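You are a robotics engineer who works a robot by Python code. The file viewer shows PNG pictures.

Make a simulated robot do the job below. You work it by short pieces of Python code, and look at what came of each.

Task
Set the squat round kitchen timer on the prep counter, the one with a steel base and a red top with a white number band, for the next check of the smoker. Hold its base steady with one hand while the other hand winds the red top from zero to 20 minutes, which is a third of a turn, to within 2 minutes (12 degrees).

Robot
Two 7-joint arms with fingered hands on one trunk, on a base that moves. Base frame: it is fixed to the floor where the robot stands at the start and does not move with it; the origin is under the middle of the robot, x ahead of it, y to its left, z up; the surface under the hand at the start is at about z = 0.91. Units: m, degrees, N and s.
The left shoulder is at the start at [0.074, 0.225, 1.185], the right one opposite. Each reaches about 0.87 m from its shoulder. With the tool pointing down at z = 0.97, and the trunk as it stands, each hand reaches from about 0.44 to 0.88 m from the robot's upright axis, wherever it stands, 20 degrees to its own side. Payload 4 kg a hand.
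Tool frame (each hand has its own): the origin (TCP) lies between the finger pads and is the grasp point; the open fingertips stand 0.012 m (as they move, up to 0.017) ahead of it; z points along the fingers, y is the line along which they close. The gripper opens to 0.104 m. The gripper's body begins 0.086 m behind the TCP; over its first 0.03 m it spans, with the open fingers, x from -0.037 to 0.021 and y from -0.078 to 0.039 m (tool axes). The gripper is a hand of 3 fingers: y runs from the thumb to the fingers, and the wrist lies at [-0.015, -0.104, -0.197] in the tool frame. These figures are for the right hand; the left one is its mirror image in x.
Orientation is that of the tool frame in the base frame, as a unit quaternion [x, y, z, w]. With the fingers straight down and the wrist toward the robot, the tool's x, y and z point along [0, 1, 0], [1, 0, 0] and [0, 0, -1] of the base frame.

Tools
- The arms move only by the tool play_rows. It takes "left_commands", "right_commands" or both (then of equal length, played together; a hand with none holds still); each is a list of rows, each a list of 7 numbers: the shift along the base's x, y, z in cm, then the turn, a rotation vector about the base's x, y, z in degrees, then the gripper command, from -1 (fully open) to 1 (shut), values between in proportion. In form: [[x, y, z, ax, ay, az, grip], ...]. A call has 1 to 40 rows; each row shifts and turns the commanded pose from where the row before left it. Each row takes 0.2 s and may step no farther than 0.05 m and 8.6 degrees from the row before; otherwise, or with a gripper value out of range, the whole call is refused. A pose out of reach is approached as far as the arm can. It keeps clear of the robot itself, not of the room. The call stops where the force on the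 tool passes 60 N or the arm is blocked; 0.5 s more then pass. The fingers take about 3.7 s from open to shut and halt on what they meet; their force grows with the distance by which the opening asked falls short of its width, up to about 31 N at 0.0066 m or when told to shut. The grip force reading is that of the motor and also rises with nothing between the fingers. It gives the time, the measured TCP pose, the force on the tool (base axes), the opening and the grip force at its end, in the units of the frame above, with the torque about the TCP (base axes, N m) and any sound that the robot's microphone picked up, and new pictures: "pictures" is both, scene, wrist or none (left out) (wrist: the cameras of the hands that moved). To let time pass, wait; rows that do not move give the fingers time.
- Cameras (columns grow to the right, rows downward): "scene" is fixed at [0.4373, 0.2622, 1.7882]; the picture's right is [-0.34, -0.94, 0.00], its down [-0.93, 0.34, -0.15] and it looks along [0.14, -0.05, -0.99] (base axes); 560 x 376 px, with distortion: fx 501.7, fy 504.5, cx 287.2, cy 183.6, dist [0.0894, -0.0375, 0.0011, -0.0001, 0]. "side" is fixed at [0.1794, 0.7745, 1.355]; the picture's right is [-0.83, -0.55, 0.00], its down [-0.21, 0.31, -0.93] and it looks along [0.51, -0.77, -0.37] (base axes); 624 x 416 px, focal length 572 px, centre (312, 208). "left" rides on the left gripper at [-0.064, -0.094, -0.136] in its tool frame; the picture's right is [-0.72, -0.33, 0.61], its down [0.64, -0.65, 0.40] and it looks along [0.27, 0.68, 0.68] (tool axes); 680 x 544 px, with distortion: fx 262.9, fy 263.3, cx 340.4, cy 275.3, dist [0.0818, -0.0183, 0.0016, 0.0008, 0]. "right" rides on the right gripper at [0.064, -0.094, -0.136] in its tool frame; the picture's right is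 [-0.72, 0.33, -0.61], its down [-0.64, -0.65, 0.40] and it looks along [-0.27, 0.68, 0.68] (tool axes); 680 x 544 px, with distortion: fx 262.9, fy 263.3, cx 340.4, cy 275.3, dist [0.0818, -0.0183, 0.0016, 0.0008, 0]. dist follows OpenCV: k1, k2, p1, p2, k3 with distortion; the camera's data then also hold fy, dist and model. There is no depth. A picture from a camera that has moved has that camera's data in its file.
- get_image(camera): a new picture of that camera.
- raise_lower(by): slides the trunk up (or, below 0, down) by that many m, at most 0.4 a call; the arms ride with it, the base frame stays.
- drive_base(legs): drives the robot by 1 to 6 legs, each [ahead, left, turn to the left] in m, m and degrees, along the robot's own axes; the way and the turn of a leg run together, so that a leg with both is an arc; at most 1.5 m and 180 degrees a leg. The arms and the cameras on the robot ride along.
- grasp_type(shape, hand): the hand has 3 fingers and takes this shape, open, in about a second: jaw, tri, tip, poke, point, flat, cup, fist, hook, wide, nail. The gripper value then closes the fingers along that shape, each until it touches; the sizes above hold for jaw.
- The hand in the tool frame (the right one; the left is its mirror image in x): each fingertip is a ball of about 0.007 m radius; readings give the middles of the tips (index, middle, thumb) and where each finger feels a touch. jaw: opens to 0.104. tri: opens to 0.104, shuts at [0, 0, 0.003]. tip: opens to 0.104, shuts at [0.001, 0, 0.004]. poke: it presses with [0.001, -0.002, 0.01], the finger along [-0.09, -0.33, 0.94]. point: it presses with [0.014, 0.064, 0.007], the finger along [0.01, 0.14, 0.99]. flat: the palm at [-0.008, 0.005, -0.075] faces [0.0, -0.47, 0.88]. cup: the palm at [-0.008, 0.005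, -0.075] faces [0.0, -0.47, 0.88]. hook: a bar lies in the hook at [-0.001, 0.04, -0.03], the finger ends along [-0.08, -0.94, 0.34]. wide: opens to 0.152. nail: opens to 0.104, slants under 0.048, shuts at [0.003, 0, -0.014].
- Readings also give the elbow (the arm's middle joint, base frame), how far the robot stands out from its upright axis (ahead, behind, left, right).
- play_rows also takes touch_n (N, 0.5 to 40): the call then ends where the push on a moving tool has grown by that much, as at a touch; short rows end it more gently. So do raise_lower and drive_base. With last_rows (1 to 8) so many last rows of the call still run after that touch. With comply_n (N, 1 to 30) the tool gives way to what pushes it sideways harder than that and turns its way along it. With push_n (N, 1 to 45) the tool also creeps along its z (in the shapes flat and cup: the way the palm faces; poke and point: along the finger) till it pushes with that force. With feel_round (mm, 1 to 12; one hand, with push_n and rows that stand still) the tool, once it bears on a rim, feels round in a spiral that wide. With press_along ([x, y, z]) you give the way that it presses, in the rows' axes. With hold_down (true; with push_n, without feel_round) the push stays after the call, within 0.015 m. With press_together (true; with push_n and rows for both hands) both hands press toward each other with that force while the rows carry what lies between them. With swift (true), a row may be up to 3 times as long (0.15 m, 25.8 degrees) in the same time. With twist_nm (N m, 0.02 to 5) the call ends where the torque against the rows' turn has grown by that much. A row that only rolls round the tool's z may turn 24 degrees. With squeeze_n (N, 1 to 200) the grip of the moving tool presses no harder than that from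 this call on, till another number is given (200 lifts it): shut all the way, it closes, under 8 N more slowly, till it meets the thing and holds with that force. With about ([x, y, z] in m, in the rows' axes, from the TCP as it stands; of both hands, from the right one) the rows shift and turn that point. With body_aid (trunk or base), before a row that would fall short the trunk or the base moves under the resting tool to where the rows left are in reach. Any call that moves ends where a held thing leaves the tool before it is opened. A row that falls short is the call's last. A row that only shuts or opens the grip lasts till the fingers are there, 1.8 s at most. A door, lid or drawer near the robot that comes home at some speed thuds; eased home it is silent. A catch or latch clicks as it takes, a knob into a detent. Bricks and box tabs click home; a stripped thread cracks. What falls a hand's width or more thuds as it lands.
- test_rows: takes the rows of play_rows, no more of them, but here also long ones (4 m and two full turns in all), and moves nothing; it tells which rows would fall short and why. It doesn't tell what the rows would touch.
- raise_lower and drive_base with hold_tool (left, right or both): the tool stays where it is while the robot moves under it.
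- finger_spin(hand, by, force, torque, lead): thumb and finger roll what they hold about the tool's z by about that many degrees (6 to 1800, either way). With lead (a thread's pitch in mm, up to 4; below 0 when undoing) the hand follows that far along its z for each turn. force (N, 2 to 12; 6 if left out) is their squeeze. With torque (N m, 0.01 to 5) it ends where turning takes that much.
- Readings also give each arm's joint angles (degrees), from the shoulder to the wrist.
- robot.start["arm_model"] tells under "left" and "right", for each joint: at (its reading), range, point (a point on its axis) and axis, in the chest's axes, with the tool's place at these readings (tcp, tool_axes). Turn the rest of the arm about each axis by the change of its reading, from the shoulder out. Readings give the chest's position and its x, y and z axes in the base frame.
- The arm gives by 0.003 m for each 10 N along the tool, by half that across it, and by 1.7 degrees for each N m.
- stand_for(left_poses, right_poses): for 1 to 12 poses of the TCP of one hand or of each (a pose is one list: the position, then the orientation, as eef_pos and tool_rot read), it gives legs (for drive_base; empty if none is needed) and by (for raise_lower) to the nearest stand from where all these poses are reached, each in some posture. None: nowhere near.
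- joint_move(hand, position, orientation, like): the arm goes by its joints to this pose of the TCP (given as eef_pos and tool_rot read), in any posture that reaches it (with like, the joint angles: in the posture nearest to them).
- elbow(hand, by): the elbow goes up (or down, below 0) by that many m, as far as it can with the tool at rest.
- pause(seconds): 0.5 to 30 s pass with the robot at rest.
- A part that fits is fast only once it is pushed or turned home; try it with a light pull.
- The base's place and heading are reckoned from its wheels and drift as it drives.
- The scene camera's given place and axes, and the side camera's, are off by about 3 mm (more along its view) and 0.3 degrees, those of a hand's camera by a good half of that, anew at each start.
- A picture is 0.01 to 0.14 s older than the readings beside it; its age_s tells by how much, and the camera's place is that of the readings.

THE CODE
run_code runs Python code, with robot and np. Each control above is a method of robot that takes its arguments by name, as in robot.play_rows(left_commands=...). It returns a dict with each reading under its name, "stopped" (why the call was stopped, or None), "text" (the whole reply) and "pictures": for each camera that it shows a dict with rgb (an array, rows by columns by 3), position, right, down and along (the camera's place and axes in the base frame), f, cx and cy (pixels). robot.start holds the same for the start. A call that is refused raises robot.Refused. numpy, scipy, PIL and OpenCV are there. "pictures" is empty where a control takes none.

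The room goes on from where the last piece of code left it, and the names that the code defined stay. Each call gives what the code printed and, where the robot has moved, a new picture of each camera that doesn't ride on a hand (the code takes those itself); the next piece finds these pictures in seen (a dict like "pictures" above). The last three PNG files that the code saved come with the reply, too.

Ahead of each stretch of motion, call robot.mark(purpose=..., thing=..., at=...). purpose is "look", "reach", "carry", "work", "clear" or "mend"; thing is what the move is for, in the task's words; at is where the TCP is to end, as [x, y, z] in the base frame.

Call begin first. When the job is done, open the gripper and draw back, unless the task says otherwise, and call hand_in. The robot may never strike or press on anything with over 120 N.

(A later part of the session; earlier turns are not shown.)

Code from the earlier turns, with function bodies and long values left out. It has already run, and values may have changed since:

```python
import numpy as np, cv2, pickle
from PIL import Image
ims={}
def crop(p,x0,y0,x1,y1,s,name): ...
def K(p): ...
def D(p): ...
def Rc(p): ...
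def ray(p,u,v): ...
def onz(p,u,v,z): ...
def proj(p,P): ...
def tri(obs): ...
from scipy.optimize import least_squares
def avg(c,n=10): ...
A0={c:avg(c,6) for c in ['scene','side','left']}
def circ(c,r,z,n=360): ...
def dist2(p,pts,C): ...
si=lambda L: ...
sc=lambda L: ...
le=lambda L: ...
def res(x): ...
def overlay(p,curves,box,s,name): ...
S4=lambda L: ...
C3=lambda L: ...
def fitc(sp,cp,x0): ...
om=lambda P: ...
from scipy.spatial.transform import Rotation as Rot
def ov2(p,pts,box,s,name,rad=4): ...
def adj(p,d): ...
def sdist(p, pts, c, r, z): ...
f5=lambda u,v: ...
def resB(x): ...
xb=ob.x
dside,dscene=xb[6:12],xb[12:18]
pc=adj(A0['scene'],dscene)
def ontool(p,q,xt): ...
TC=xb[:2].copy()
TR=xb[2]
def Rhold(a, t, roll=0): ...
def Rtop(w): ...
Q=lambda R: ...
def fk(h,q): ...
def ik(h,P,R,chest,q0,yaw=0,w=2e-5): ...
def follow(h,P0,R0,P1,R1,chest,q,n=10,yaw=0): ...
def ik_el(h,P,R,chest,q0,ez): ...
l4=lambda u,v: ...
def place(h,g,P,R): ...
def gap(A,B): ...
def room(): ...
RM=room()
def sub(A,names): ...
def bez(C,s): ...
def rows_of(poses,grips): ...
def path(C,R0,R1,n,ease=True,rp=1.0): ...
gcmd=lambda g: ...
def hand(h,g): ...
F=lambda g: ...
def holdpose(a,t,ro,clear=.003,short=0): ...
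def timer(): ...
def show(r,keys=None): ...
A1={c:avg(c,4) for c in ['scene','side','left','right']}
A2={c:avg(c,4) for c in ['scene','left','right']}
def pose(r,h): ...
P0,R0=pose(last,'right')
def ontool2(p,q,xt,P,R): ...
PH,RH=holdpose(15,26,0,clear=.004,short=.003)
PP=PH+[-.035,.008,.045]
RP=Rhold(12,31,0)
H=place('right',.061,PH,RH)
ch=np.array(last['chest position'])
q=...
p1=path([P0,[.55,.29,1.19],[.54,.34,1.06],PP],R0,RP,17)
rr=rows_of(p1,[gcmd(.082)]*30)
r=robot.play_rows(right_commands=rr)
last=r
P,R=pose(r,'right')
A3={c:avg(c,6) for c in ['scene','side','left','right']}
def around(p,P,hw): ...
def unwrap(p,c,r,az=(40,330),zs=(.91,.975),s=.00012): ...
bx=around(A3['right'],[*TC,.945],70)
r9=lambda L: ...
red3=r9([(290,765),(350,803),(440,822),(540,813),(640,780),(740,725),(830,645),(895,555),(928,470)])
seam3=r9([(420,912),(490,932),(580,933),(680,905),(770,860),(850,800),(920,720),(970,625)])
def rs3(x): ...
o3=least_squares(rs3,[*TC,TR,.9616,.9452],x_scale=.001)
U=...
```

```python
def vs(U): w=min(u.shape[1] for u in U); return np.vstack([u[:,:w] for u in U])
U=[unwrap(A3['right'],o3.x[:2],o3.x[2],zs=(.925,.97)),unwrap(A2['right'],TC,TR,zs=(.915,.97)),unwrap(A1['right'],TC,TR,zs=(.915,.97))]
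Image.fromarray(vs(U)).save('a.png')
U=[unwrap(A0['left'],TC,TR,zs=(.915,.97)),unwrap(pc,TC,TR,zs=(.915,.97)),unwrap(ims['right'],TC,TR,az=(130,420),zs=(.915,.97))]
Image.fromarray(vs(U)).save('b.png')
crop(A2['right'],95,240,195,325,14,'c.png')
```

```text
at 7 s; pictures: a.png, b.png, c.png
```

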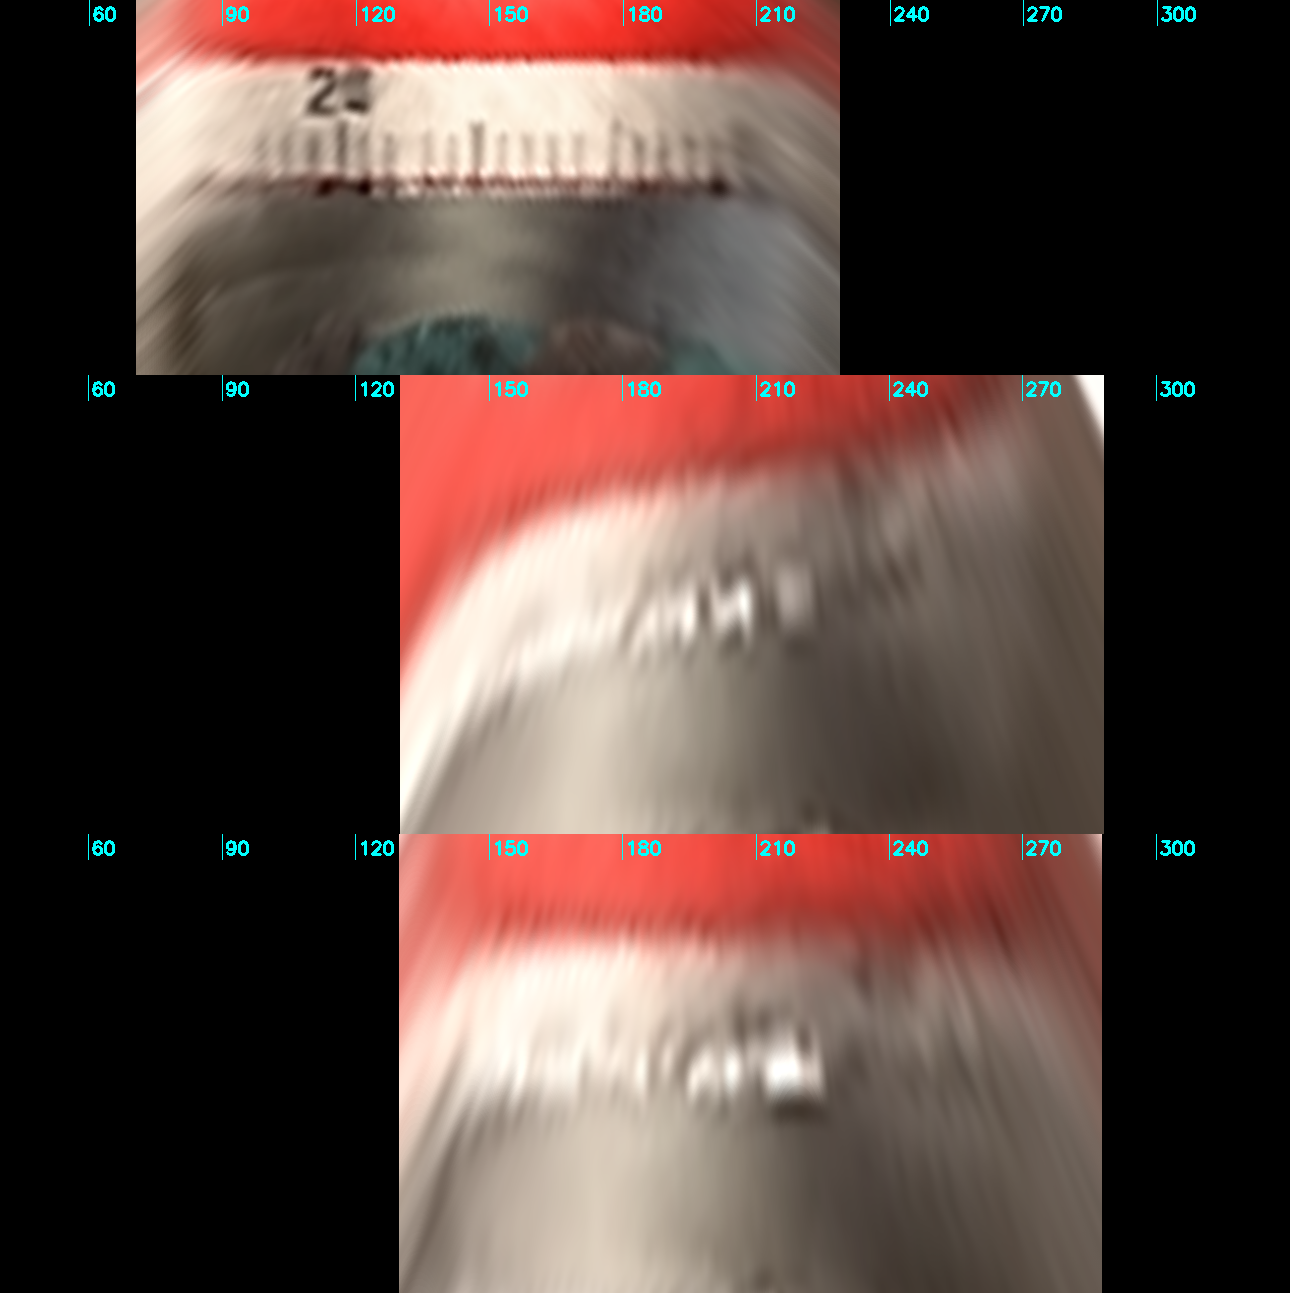

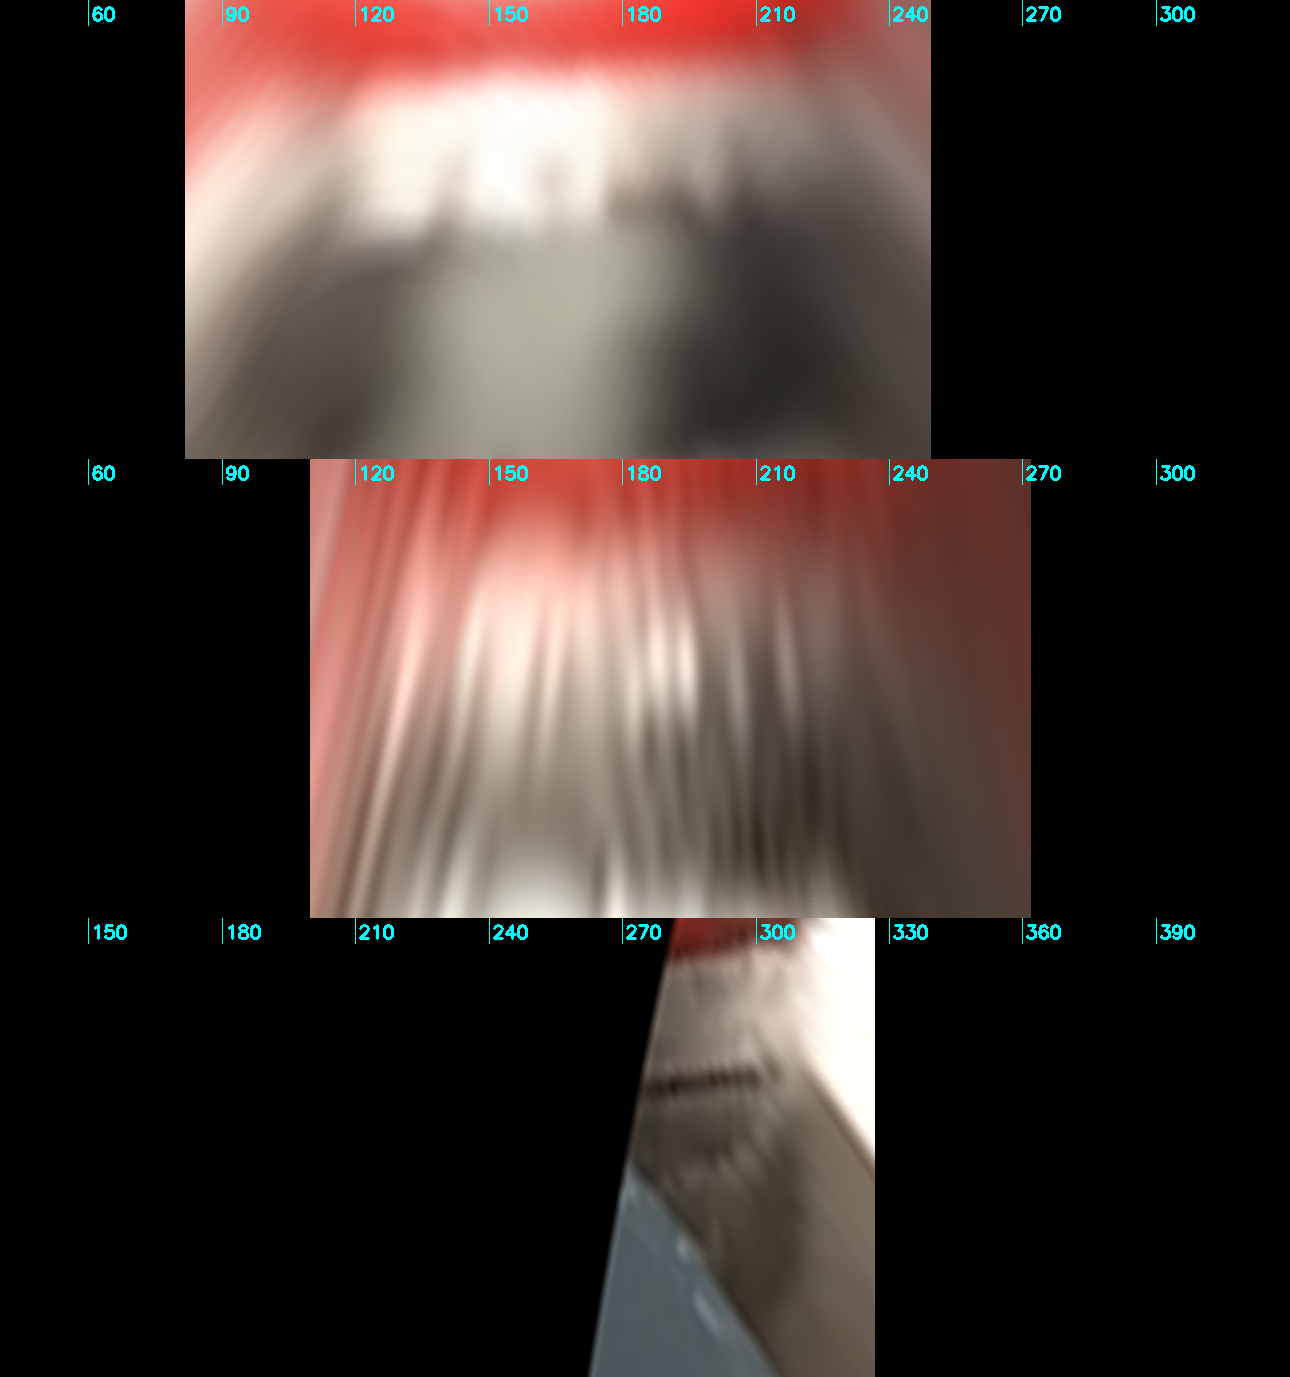

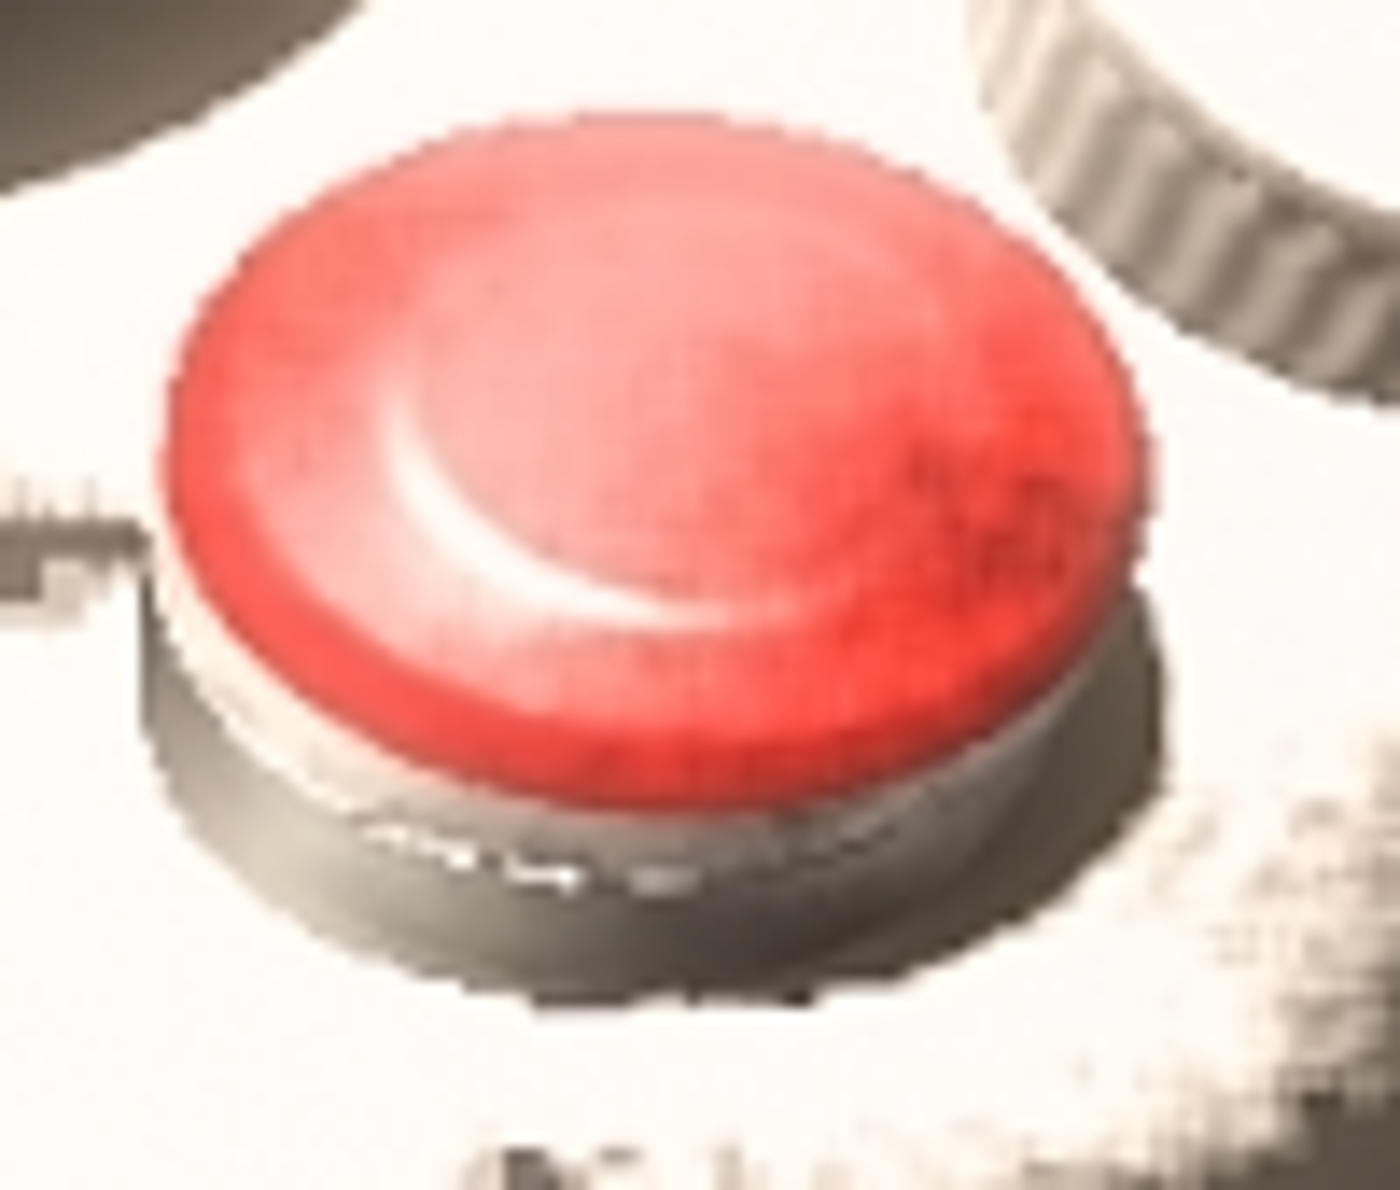

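```python
P,R=pose(last,'right'); tips=P+np.array(last['right_fingertips'])@R.T
pc3=adj(A3['scene'],dscene)
s7=lambda u,v:np.array([170+u/7-.5,120+v/7-.5])
for T,q in zip(tips,[s7(577,321),s7(487,607),s7(222,541)]): print(T,T-onz(pc3,*q,T[2]))
print('timer by scene',onz(pc3,*s7(395,286),.963))
for n,q in[('mPIP',s7(585,465)),('mDIP',s7(485,538)),('iDIP',s7(598,345)),('iPIP',s7(625,405)),('tIP',s7(240,592)),('tMCP',s7(305,690))]:
    print(n,ontool2(pc3,q,{'m':-.01,'i':.003,'t':.003}[n[0]],P,R))
# hand-camera check at index tip
print((proj(A3['right'],tips)+.5-bx[:2])*9)
cs=[circ(o3.x[:2],o3.x[2],z,120) for z in (.9145,o3.x[3],o3.x[4])]+[tips]
overlay(A3['right'],cs,bx,9,'a.png')
overlay(adj(A3['left'],xb[18:24]),cs,(440,70,640,220),7,'b.png')
```

```text
[0.6027 0.2587 0.9674] [-0.0042 -0.0002  0.    ]
[0.5457 0.2987 0.9865] [-0.0016 -0.0013  0.    ]
[0.5826 0.3529 0.9681] [-0.0029 -0.0012  0.    ]
timer by scene [0.6305 0.2969 0.963 ]
mPIP [-0.01    0.0314 -0.0228]
mDIP [-0.01    0.0027 -0.0258]
iDIP [ 0.003   0.0486 -0.0045]
iPIP [ 0.003   0.0462 -0.0246]
tIP [ 0.003  -0.0516 -0.0121]
tMCP [ 0.003  -0.0489 -0.0472]
[[1038.8311  220.8432]
 [1416.7571  558.3291]
 [ 529.6027 1323.647 ]]
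at 7 s; pictures: a.png, b.png
```

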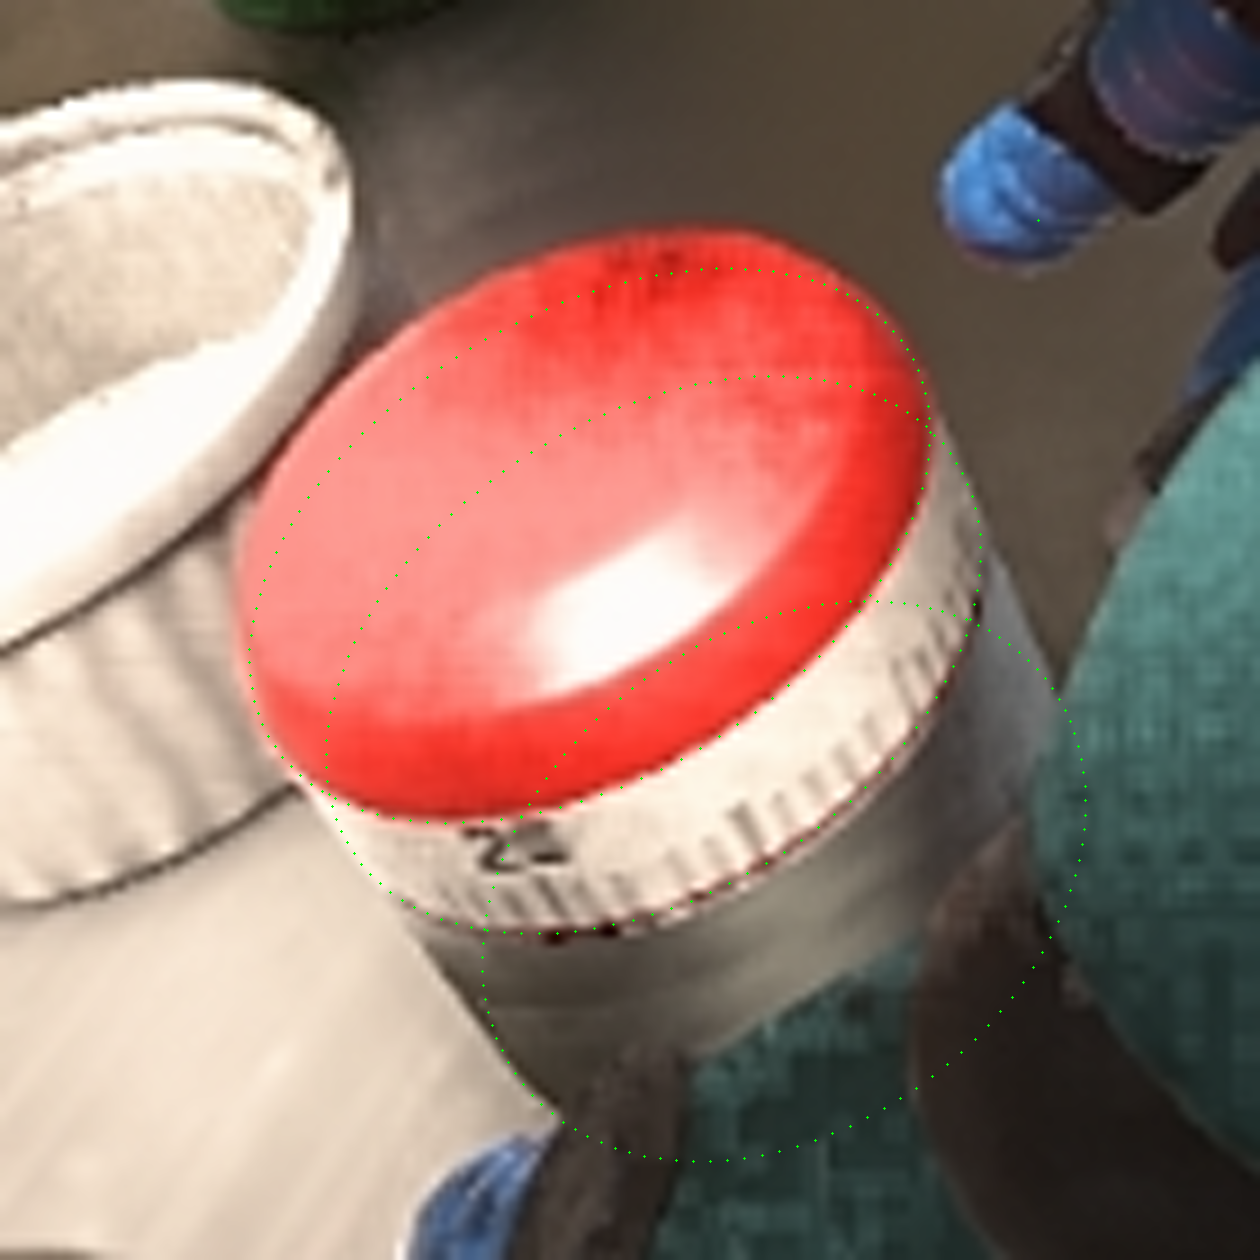

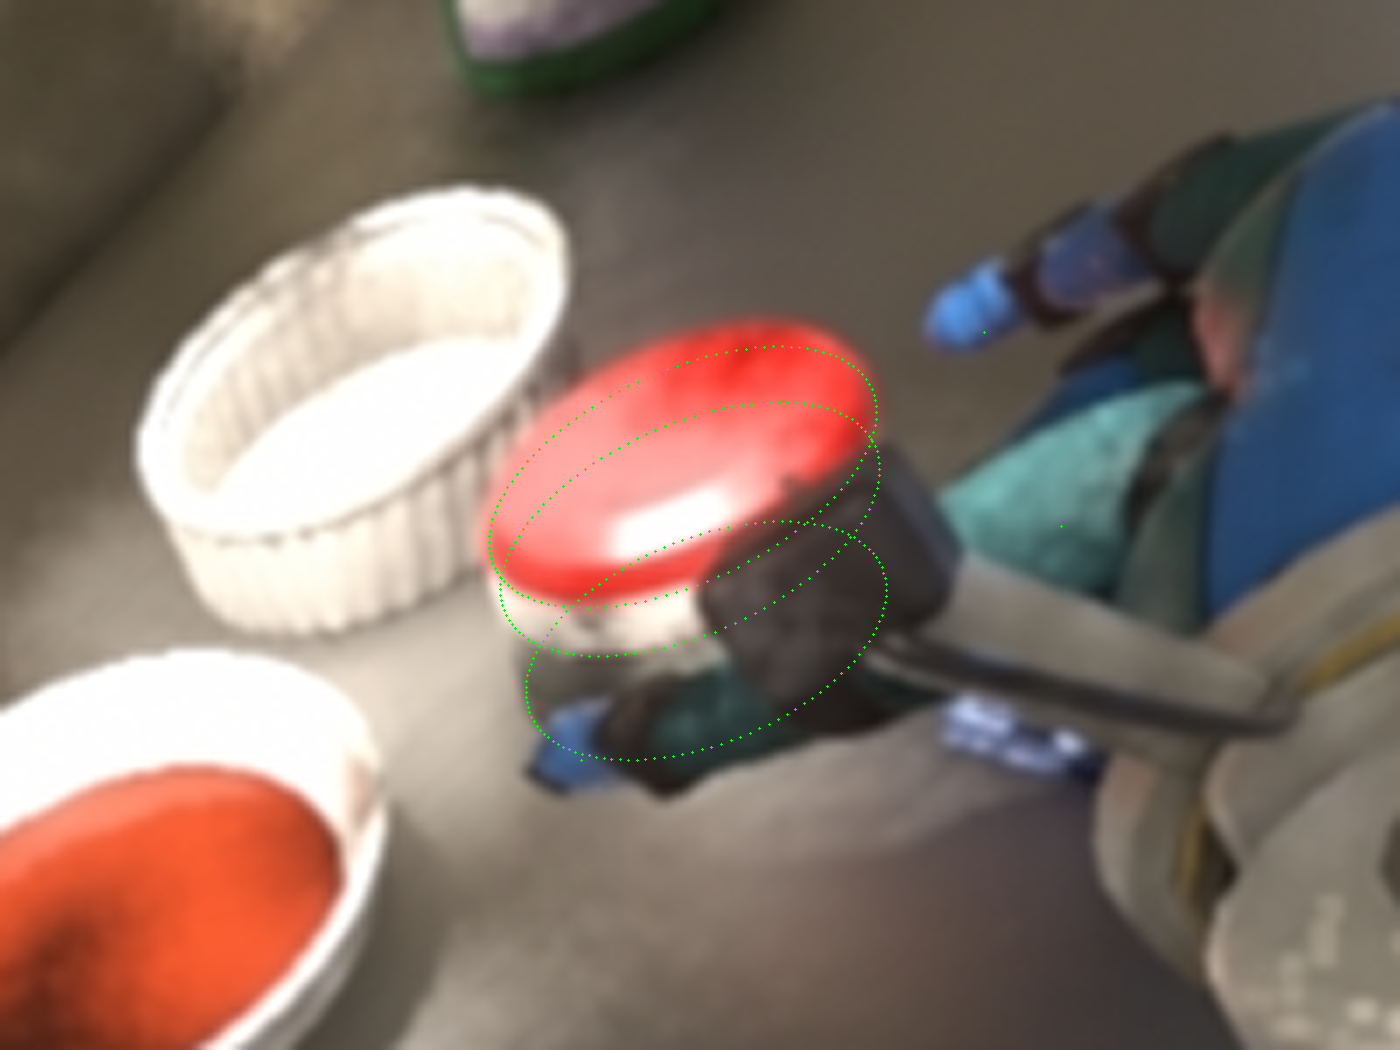

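```python
TC=np.array([.628,.2963]); ZC=.9135
MIDC=[([.009,-.004,-.047],.007),([.01,.003,-.030],.008),([.0105,.031,-.027],.009),([.012,.03,-.08],.01)]
hand_old=hand
def hand(h,g):
    P,r,n=hand_old(h,g)
    m=np.where(n=='th')[0]; k=0; sx=-1 if h=='right' else 1; y=-g/2-.0078
    C=[[0,y,.003],[-.003*sx,y-.002-.1*(.082-g),-.016],[-.004*sx,-.047+.2*(.082-g),-.05],[-.008*sx,-.028,-.09]]
    for a,b in zip(C[:-1],C[1:]):
        for u in np.linspace(0,1,6): P[m[k]]=np.array(a)*(1-u)+np.array(b)*u; k+=1
    return P,r,n
PH,RH=holdpose(15,27,0,clear=.005,short=.0045)
H=place('right',.061,PH,RH); print(PH,F(gap(sub(H,['mid']),timer())),F(gap(H,RM)))
for w0 in (206,212,218):
    print('    ',w0,F(min(gap(H,place('left',.061,[*TC,.963],Rtop(w))) for w in np.arange(w0,w0-125,-4))),F(gap(H,place('left',.075,[*TC,.963],Rtop(w0)))),F(gap(H,place('left',.075,[*TC,.963],Rtop(w0-123)))))
P,R=pose(last,'right')
p2=path([P,PH+[-.016,-.002,.012],PH],R,RH,7)
q=np.array(last['right_joint angles']); ch=np.array(last['chest position'])
for P_,R_ in p2:
    q,e,pts=ik('right',P_,R_,ch,q); Hh=place('right',.082,P_,R_)
    print(P_.round(3),q.round(0),round(e,4),pts[3].round(3),pts[5].round(3),F(gap(Hh,RM)),F(gap(Hh,timer())))
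rr=rows_of(p2,[gcmd(.082)]*30)
print(robot.test_rows(right_commands=rr)['text'])
```

```text
[0.6207 0.2939 0.9274] (0.8, 'mid', 't') (9.2, 'mid', 'brush')
     206 (5.1, 'th', 'th') (9.7, 'idx', 'th') (2.0, 'idx', 'idx')
     212 (5.1, 'th', 'th') (6.7, 'idx', 'th') (3.9, 'idx', 'idx')
     218 (5.1, 'th', 'th') (4.4, 'idx', 'th') (6.3, 'idx', 'idx')
[0.59  0.304 0.97 ] [  73.   -7.  -72.   65.    4. -110.  172.] 0.0 [0.332 0.056 1.082] [0.396 0.37  1.058] (26.5, 'th', 'bowl') (8.4, 'idx', 't')
[0.593 0.302 0.964] [  72.   -7.  -72.   65.    2. -109.  172.] 0.0 [0.33  0.053 1.077] [0.398 0.366 1.051] (26.7, 'th', 'bowl') (8.3, 'idx', 't')
[0.597 0.299 0.956] [  71.   -6.  -72.   64.    1. -107.  172.] 0.0 [0.329 0.05  1.071] [0.4   0.362 1.042] (26.6, 'mid', 'brush') (8.8, 'idx', 't')
[0.602 0.296 0.948] [  69.   -6.  -72.   64.   -1. -106.  172.] 0.0 [0.327 0.047 1.064] [0.404 0.357 1.031] (19.8, 'mid', 'brush') (9.6, 'idx', 't')
[0.608 0.295 0.94 ] [  68.   -6.  -72.   63.   -3. -104.  172.] 0.0 [0.325 0.045 1.058] [0.408 0.353 1.022] (14.2, 'mid', 'brush') (10.1, 'idx', 't')
[0.613 0.294 0.934] [  67.   -6.  -72.   62.   -5. -102.  172.] 0.0 [0.322 0.044 1.052] [0.412 0.35  1.013] (11.3, 'mid', 'brush') (7.6, 'mid', 't')
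[0.618 0.294 0.93 ] [  66.   -7.  -72.   61.   -7. -100.  172.] 0.0 [0.32  0.044 1.049] [0.415 0.348 1.007] (9.8, 'mid', 'brush') (3.6, 'mid', 't')
[0.621 0.294 0.927] [ 66.  -7. -71.  60.  -8. -99. 172.] 0.0 [0.319 0.045 1.046] [0.417 0.348 1.003] (9.2, 'mid', 'brush') (0.8, 'mid', 't')
every row is in reach
right fingertips at the last pose, as now bent (base frame): [[0.636, 0.248, 0.927], [0.575, 0.285, 0.942], [0.61, 0.341, 0.928]]
at 7 s; pictures: scene, side
```

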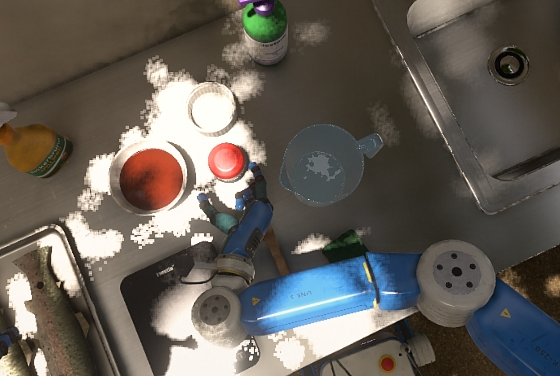

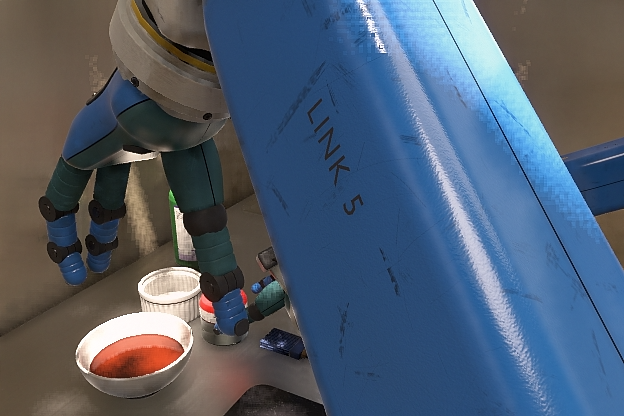

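```python
robot.mark(purpose='reach',thing="timer's steel base",at=[float(v) for v in PH])
r=robot.play_rows(right_commands=rr); last=r; show(r,['right','stop','chest p','sound'])
P,R=pose(r,'right'); print(P-PH,np.degrees(Rot.from_matrix(R@RH.T).as_rotvec()))
A4={c:avg(c,6) for c in ['scene','left','right']}
tips=P+np.array(last['right_fingertips'])@R.T; print(tips)
bx4=around(A4['right'],[*TC,.945],100); print(bx4)
cs=[circ(TC,TR,z,120) for z in (.9145,.9625,.9481)]+[tips]
overlay(A4['right'],cs,bx4,7,'a.png')
crop(A4['scene'],170,120,320,290,7,'c.png')
crop(A4['left'],460,70,680,300,5,'b.png')
```

```text
stopped None
right_eef_pos [0.6213, 0.2939, 0.9291]
right_tool_rot [0.845, 0.111, 0.519, -0.071]
right_wrist_force [-0.2, 0.0, 0.4]
right_moment [0.02, -0.02, 0.02]
right_finger_gap 0.0822
right_finger_force 0.0
right_shape tip
right_fingertips [[-0.001, 0.047, 0.0036], [-0.0089, -0.004, -0.047], [-0.0001, -0.0494, 0.003]]
right_joint angles [65.7, -5.9, -71.4, 61.8, -7.5, -100.1, 172.4]
right_elbow [0.3212, 0.038, 1.0464]
right joints allow a turn about the tool's z of [20.0, -220.0]
chest position [-0.0274, 0.1496, 1.1838]
[ 0.0006 -0.      0.0017] [ 0.3036 -0.0766  0.1347]
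[[0.6362 0.2493 0.9264]
 [0.5759 0.2857 0.9424]
 [0.6109 0.3423 0.9279]]
(209, 212, 409, 412)
at 9 s; pictures: scene, side, a.png, c.png, b.png
```

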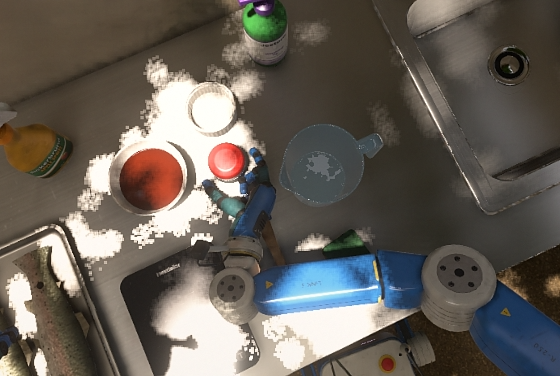

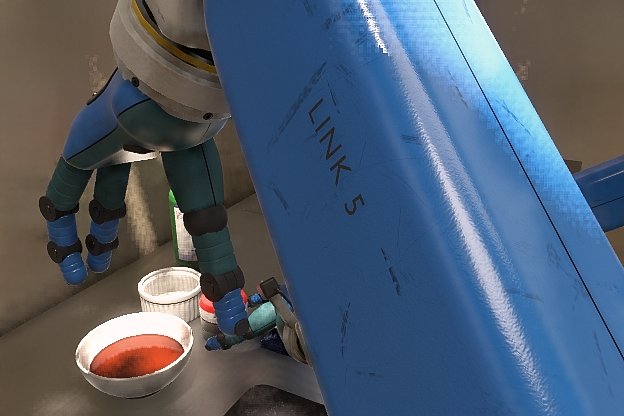

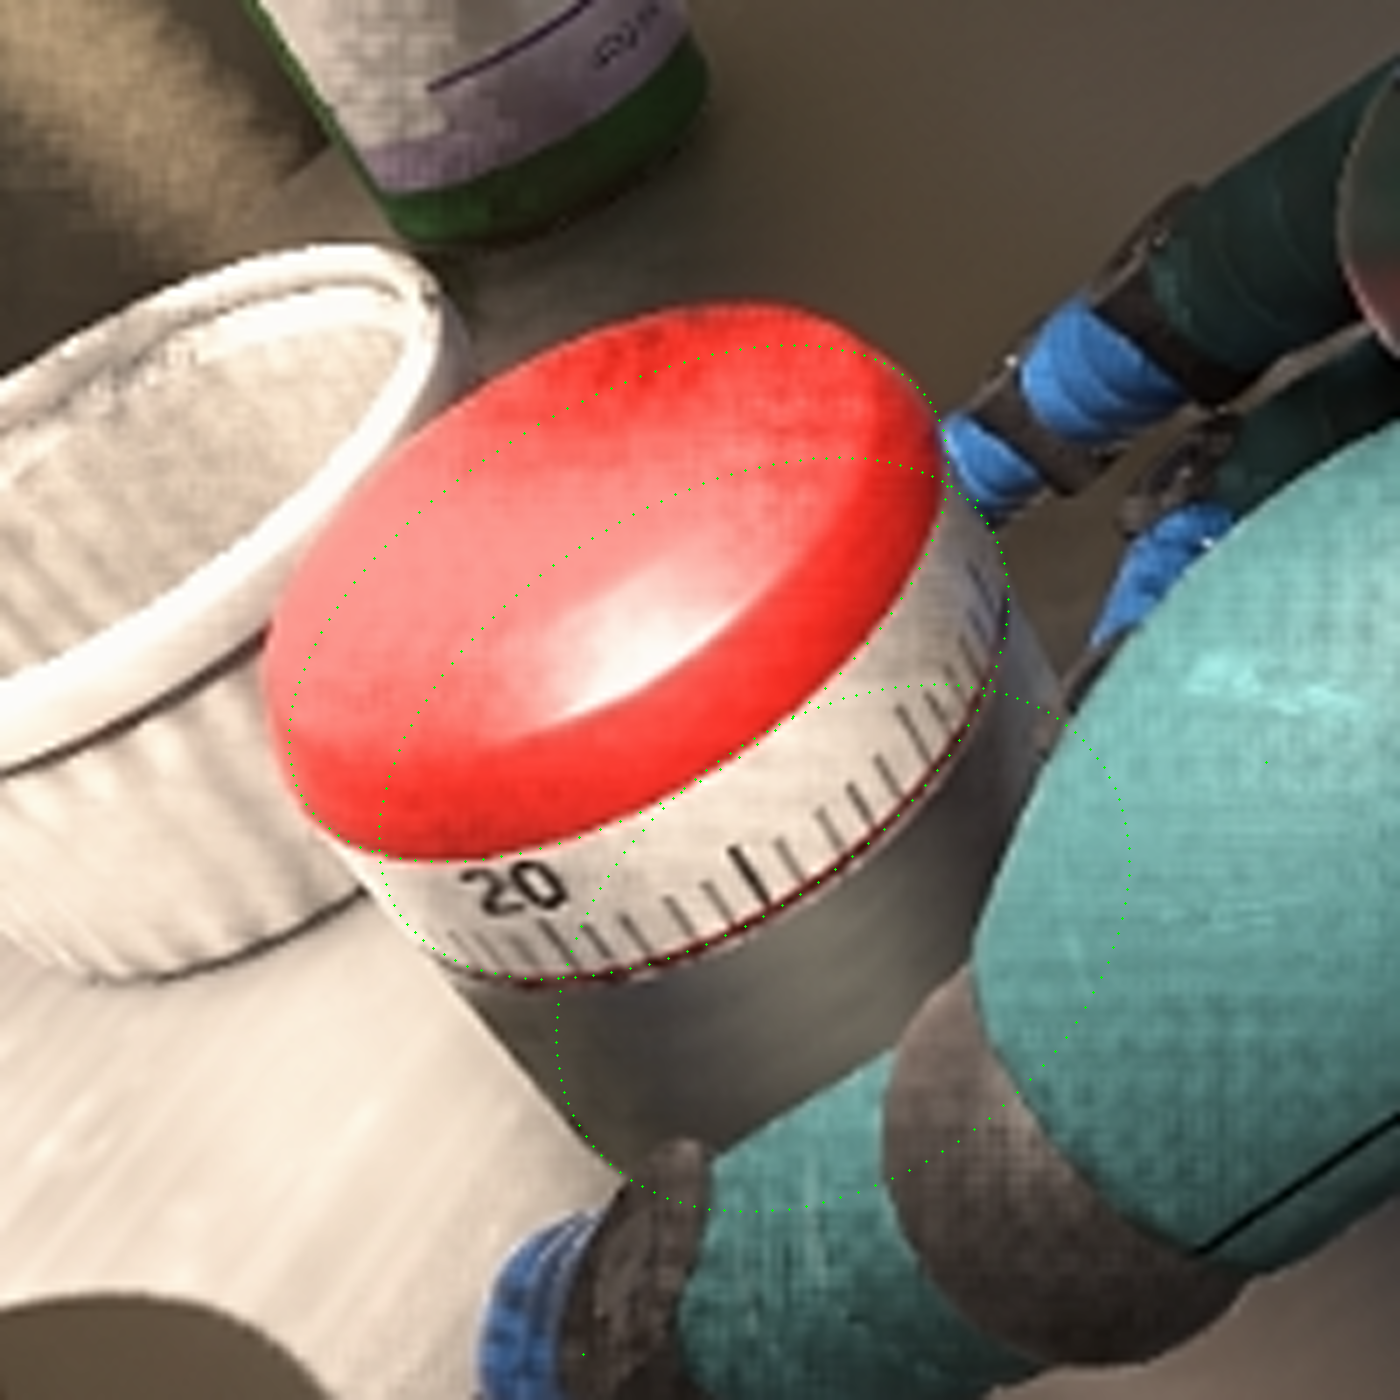

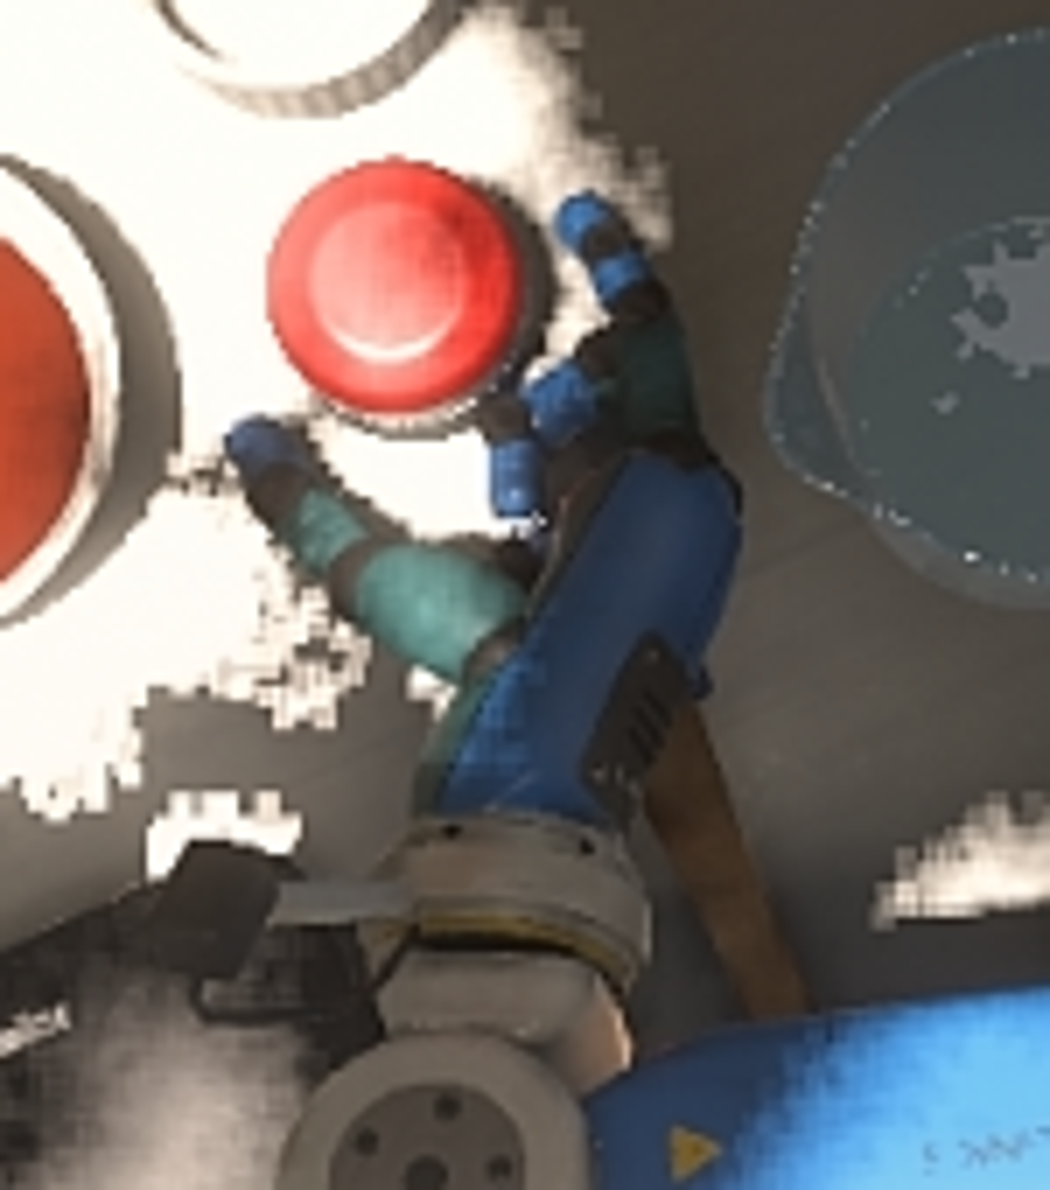

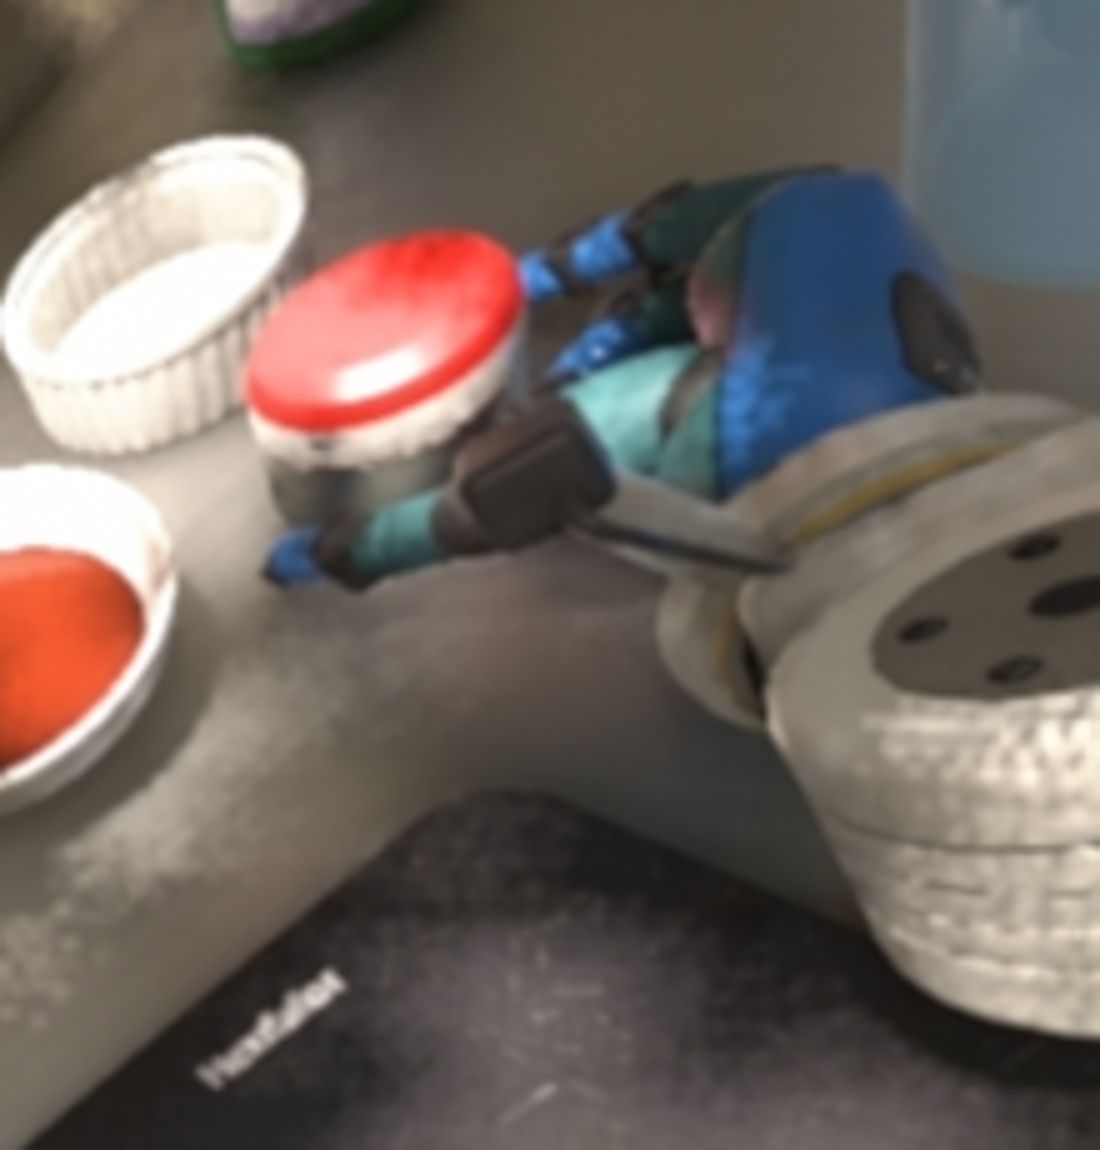

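```python
robot.mark(purpose='work',thing="hold the timer's base steady",at=[float(v) for v in PH])
r=robot.play_rows(right_commands=[[.03,.01,-.06,0,0,0,1],[.03,.01,-.06,0,0,0,1]]+[[0,0,0,0,0,0,1]]*4,squeeze_n=20); last=r; print(r['text'])
P,R=pose(r,'right')
A5={c:avg(c,6) for c in ['scene','left','right']}
tips=P+np.array(last['right_fingertips'])@R.T; print(tips)
cs=[circ(TC,TR,z,120) for z in (.9145,.9625,.9481)]+[tips]
overlay(A5['right'],cs,bx4,7,'a.png')
crop(A5['scene'],170,120,320,290,7,'c.png')
```

```text
clock: 12.0
left_eef_pos: [0.4138, 0.5815, 1.1878]
left_tool_rot: [0.706, 0.708, -0.001, 0.0]
left_wrist_force: [-0.4, 0.1, -0.3]
left_mean force: [-0.02, 0.1, -0.02]
left_moment: [0.0, -0.01, -0.01]
left_finger_gap: 0.1034
left_finger_force: 0.0
left_shape: jaw
left_fingertips: [[-0.0065, 0.058, 0.0036], [0.0105, 0.059, 0.0043], [0.0004, -0.0583, 0.0024]]
left_joint angles: [11.9, 82.5, 32.2, 114.2, 84.7, -99.3, 23.0]
left_elbow: [0.0925, 0.6899, 1.165]
right_eef_pos: [0.6208, 0.294, 0.9276]
right_tool_rot: [0.845, 0.11, 0.519, -0.072]
right_wrist_force: [-0.3, 0.5, 1.6]
right_mean force: [-0.47, 0.41, 0.59]
right_moment: [0.05, 0.0, 0.01]
right_finger_gap: 0.0524
right_finger_force: 20.5
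right_shape: tip
right_fingertips: [[0.001, 0.0334, 0.0035], [-0.0088, -0.0032, -0.0575], [0.0011, -0.0334, 0.0035]]
right_touch: [[0.0015, 0.0304, 0.0048], -, [0.0007, -0.03, 0.0035]]
right_joint angles: [65.5, -5.9, -71.5, 61.7, -7.6, -99.9, 172.6]
right_elbow: [0.3198, 0.0377, 1.0459]
right joints allow a turn about the tool's z of: [20.0, -220.0]
trunk travel left (down, up): [-0.599, 0.341]
robot x, y, heading: [-0.0289, 0.1447, 0.2]
stands out: [0.675, 0.329, 0.614, 0.304]
chest position: [-0.0276, 0.1498, 1.1838]
chest axes: [[1.0, 0.0021, -0.002], [-0.0021, 1.0, -0.0028], [0.002, 0.0028, 1.0]]
[[0.6329 0.2627 0.9267]
 [0.5666 0.2826 0.9457]
 [0.6156 0.3272 0.9273]]
at 12 s; pictures: scene, side, a.png, c.png
```

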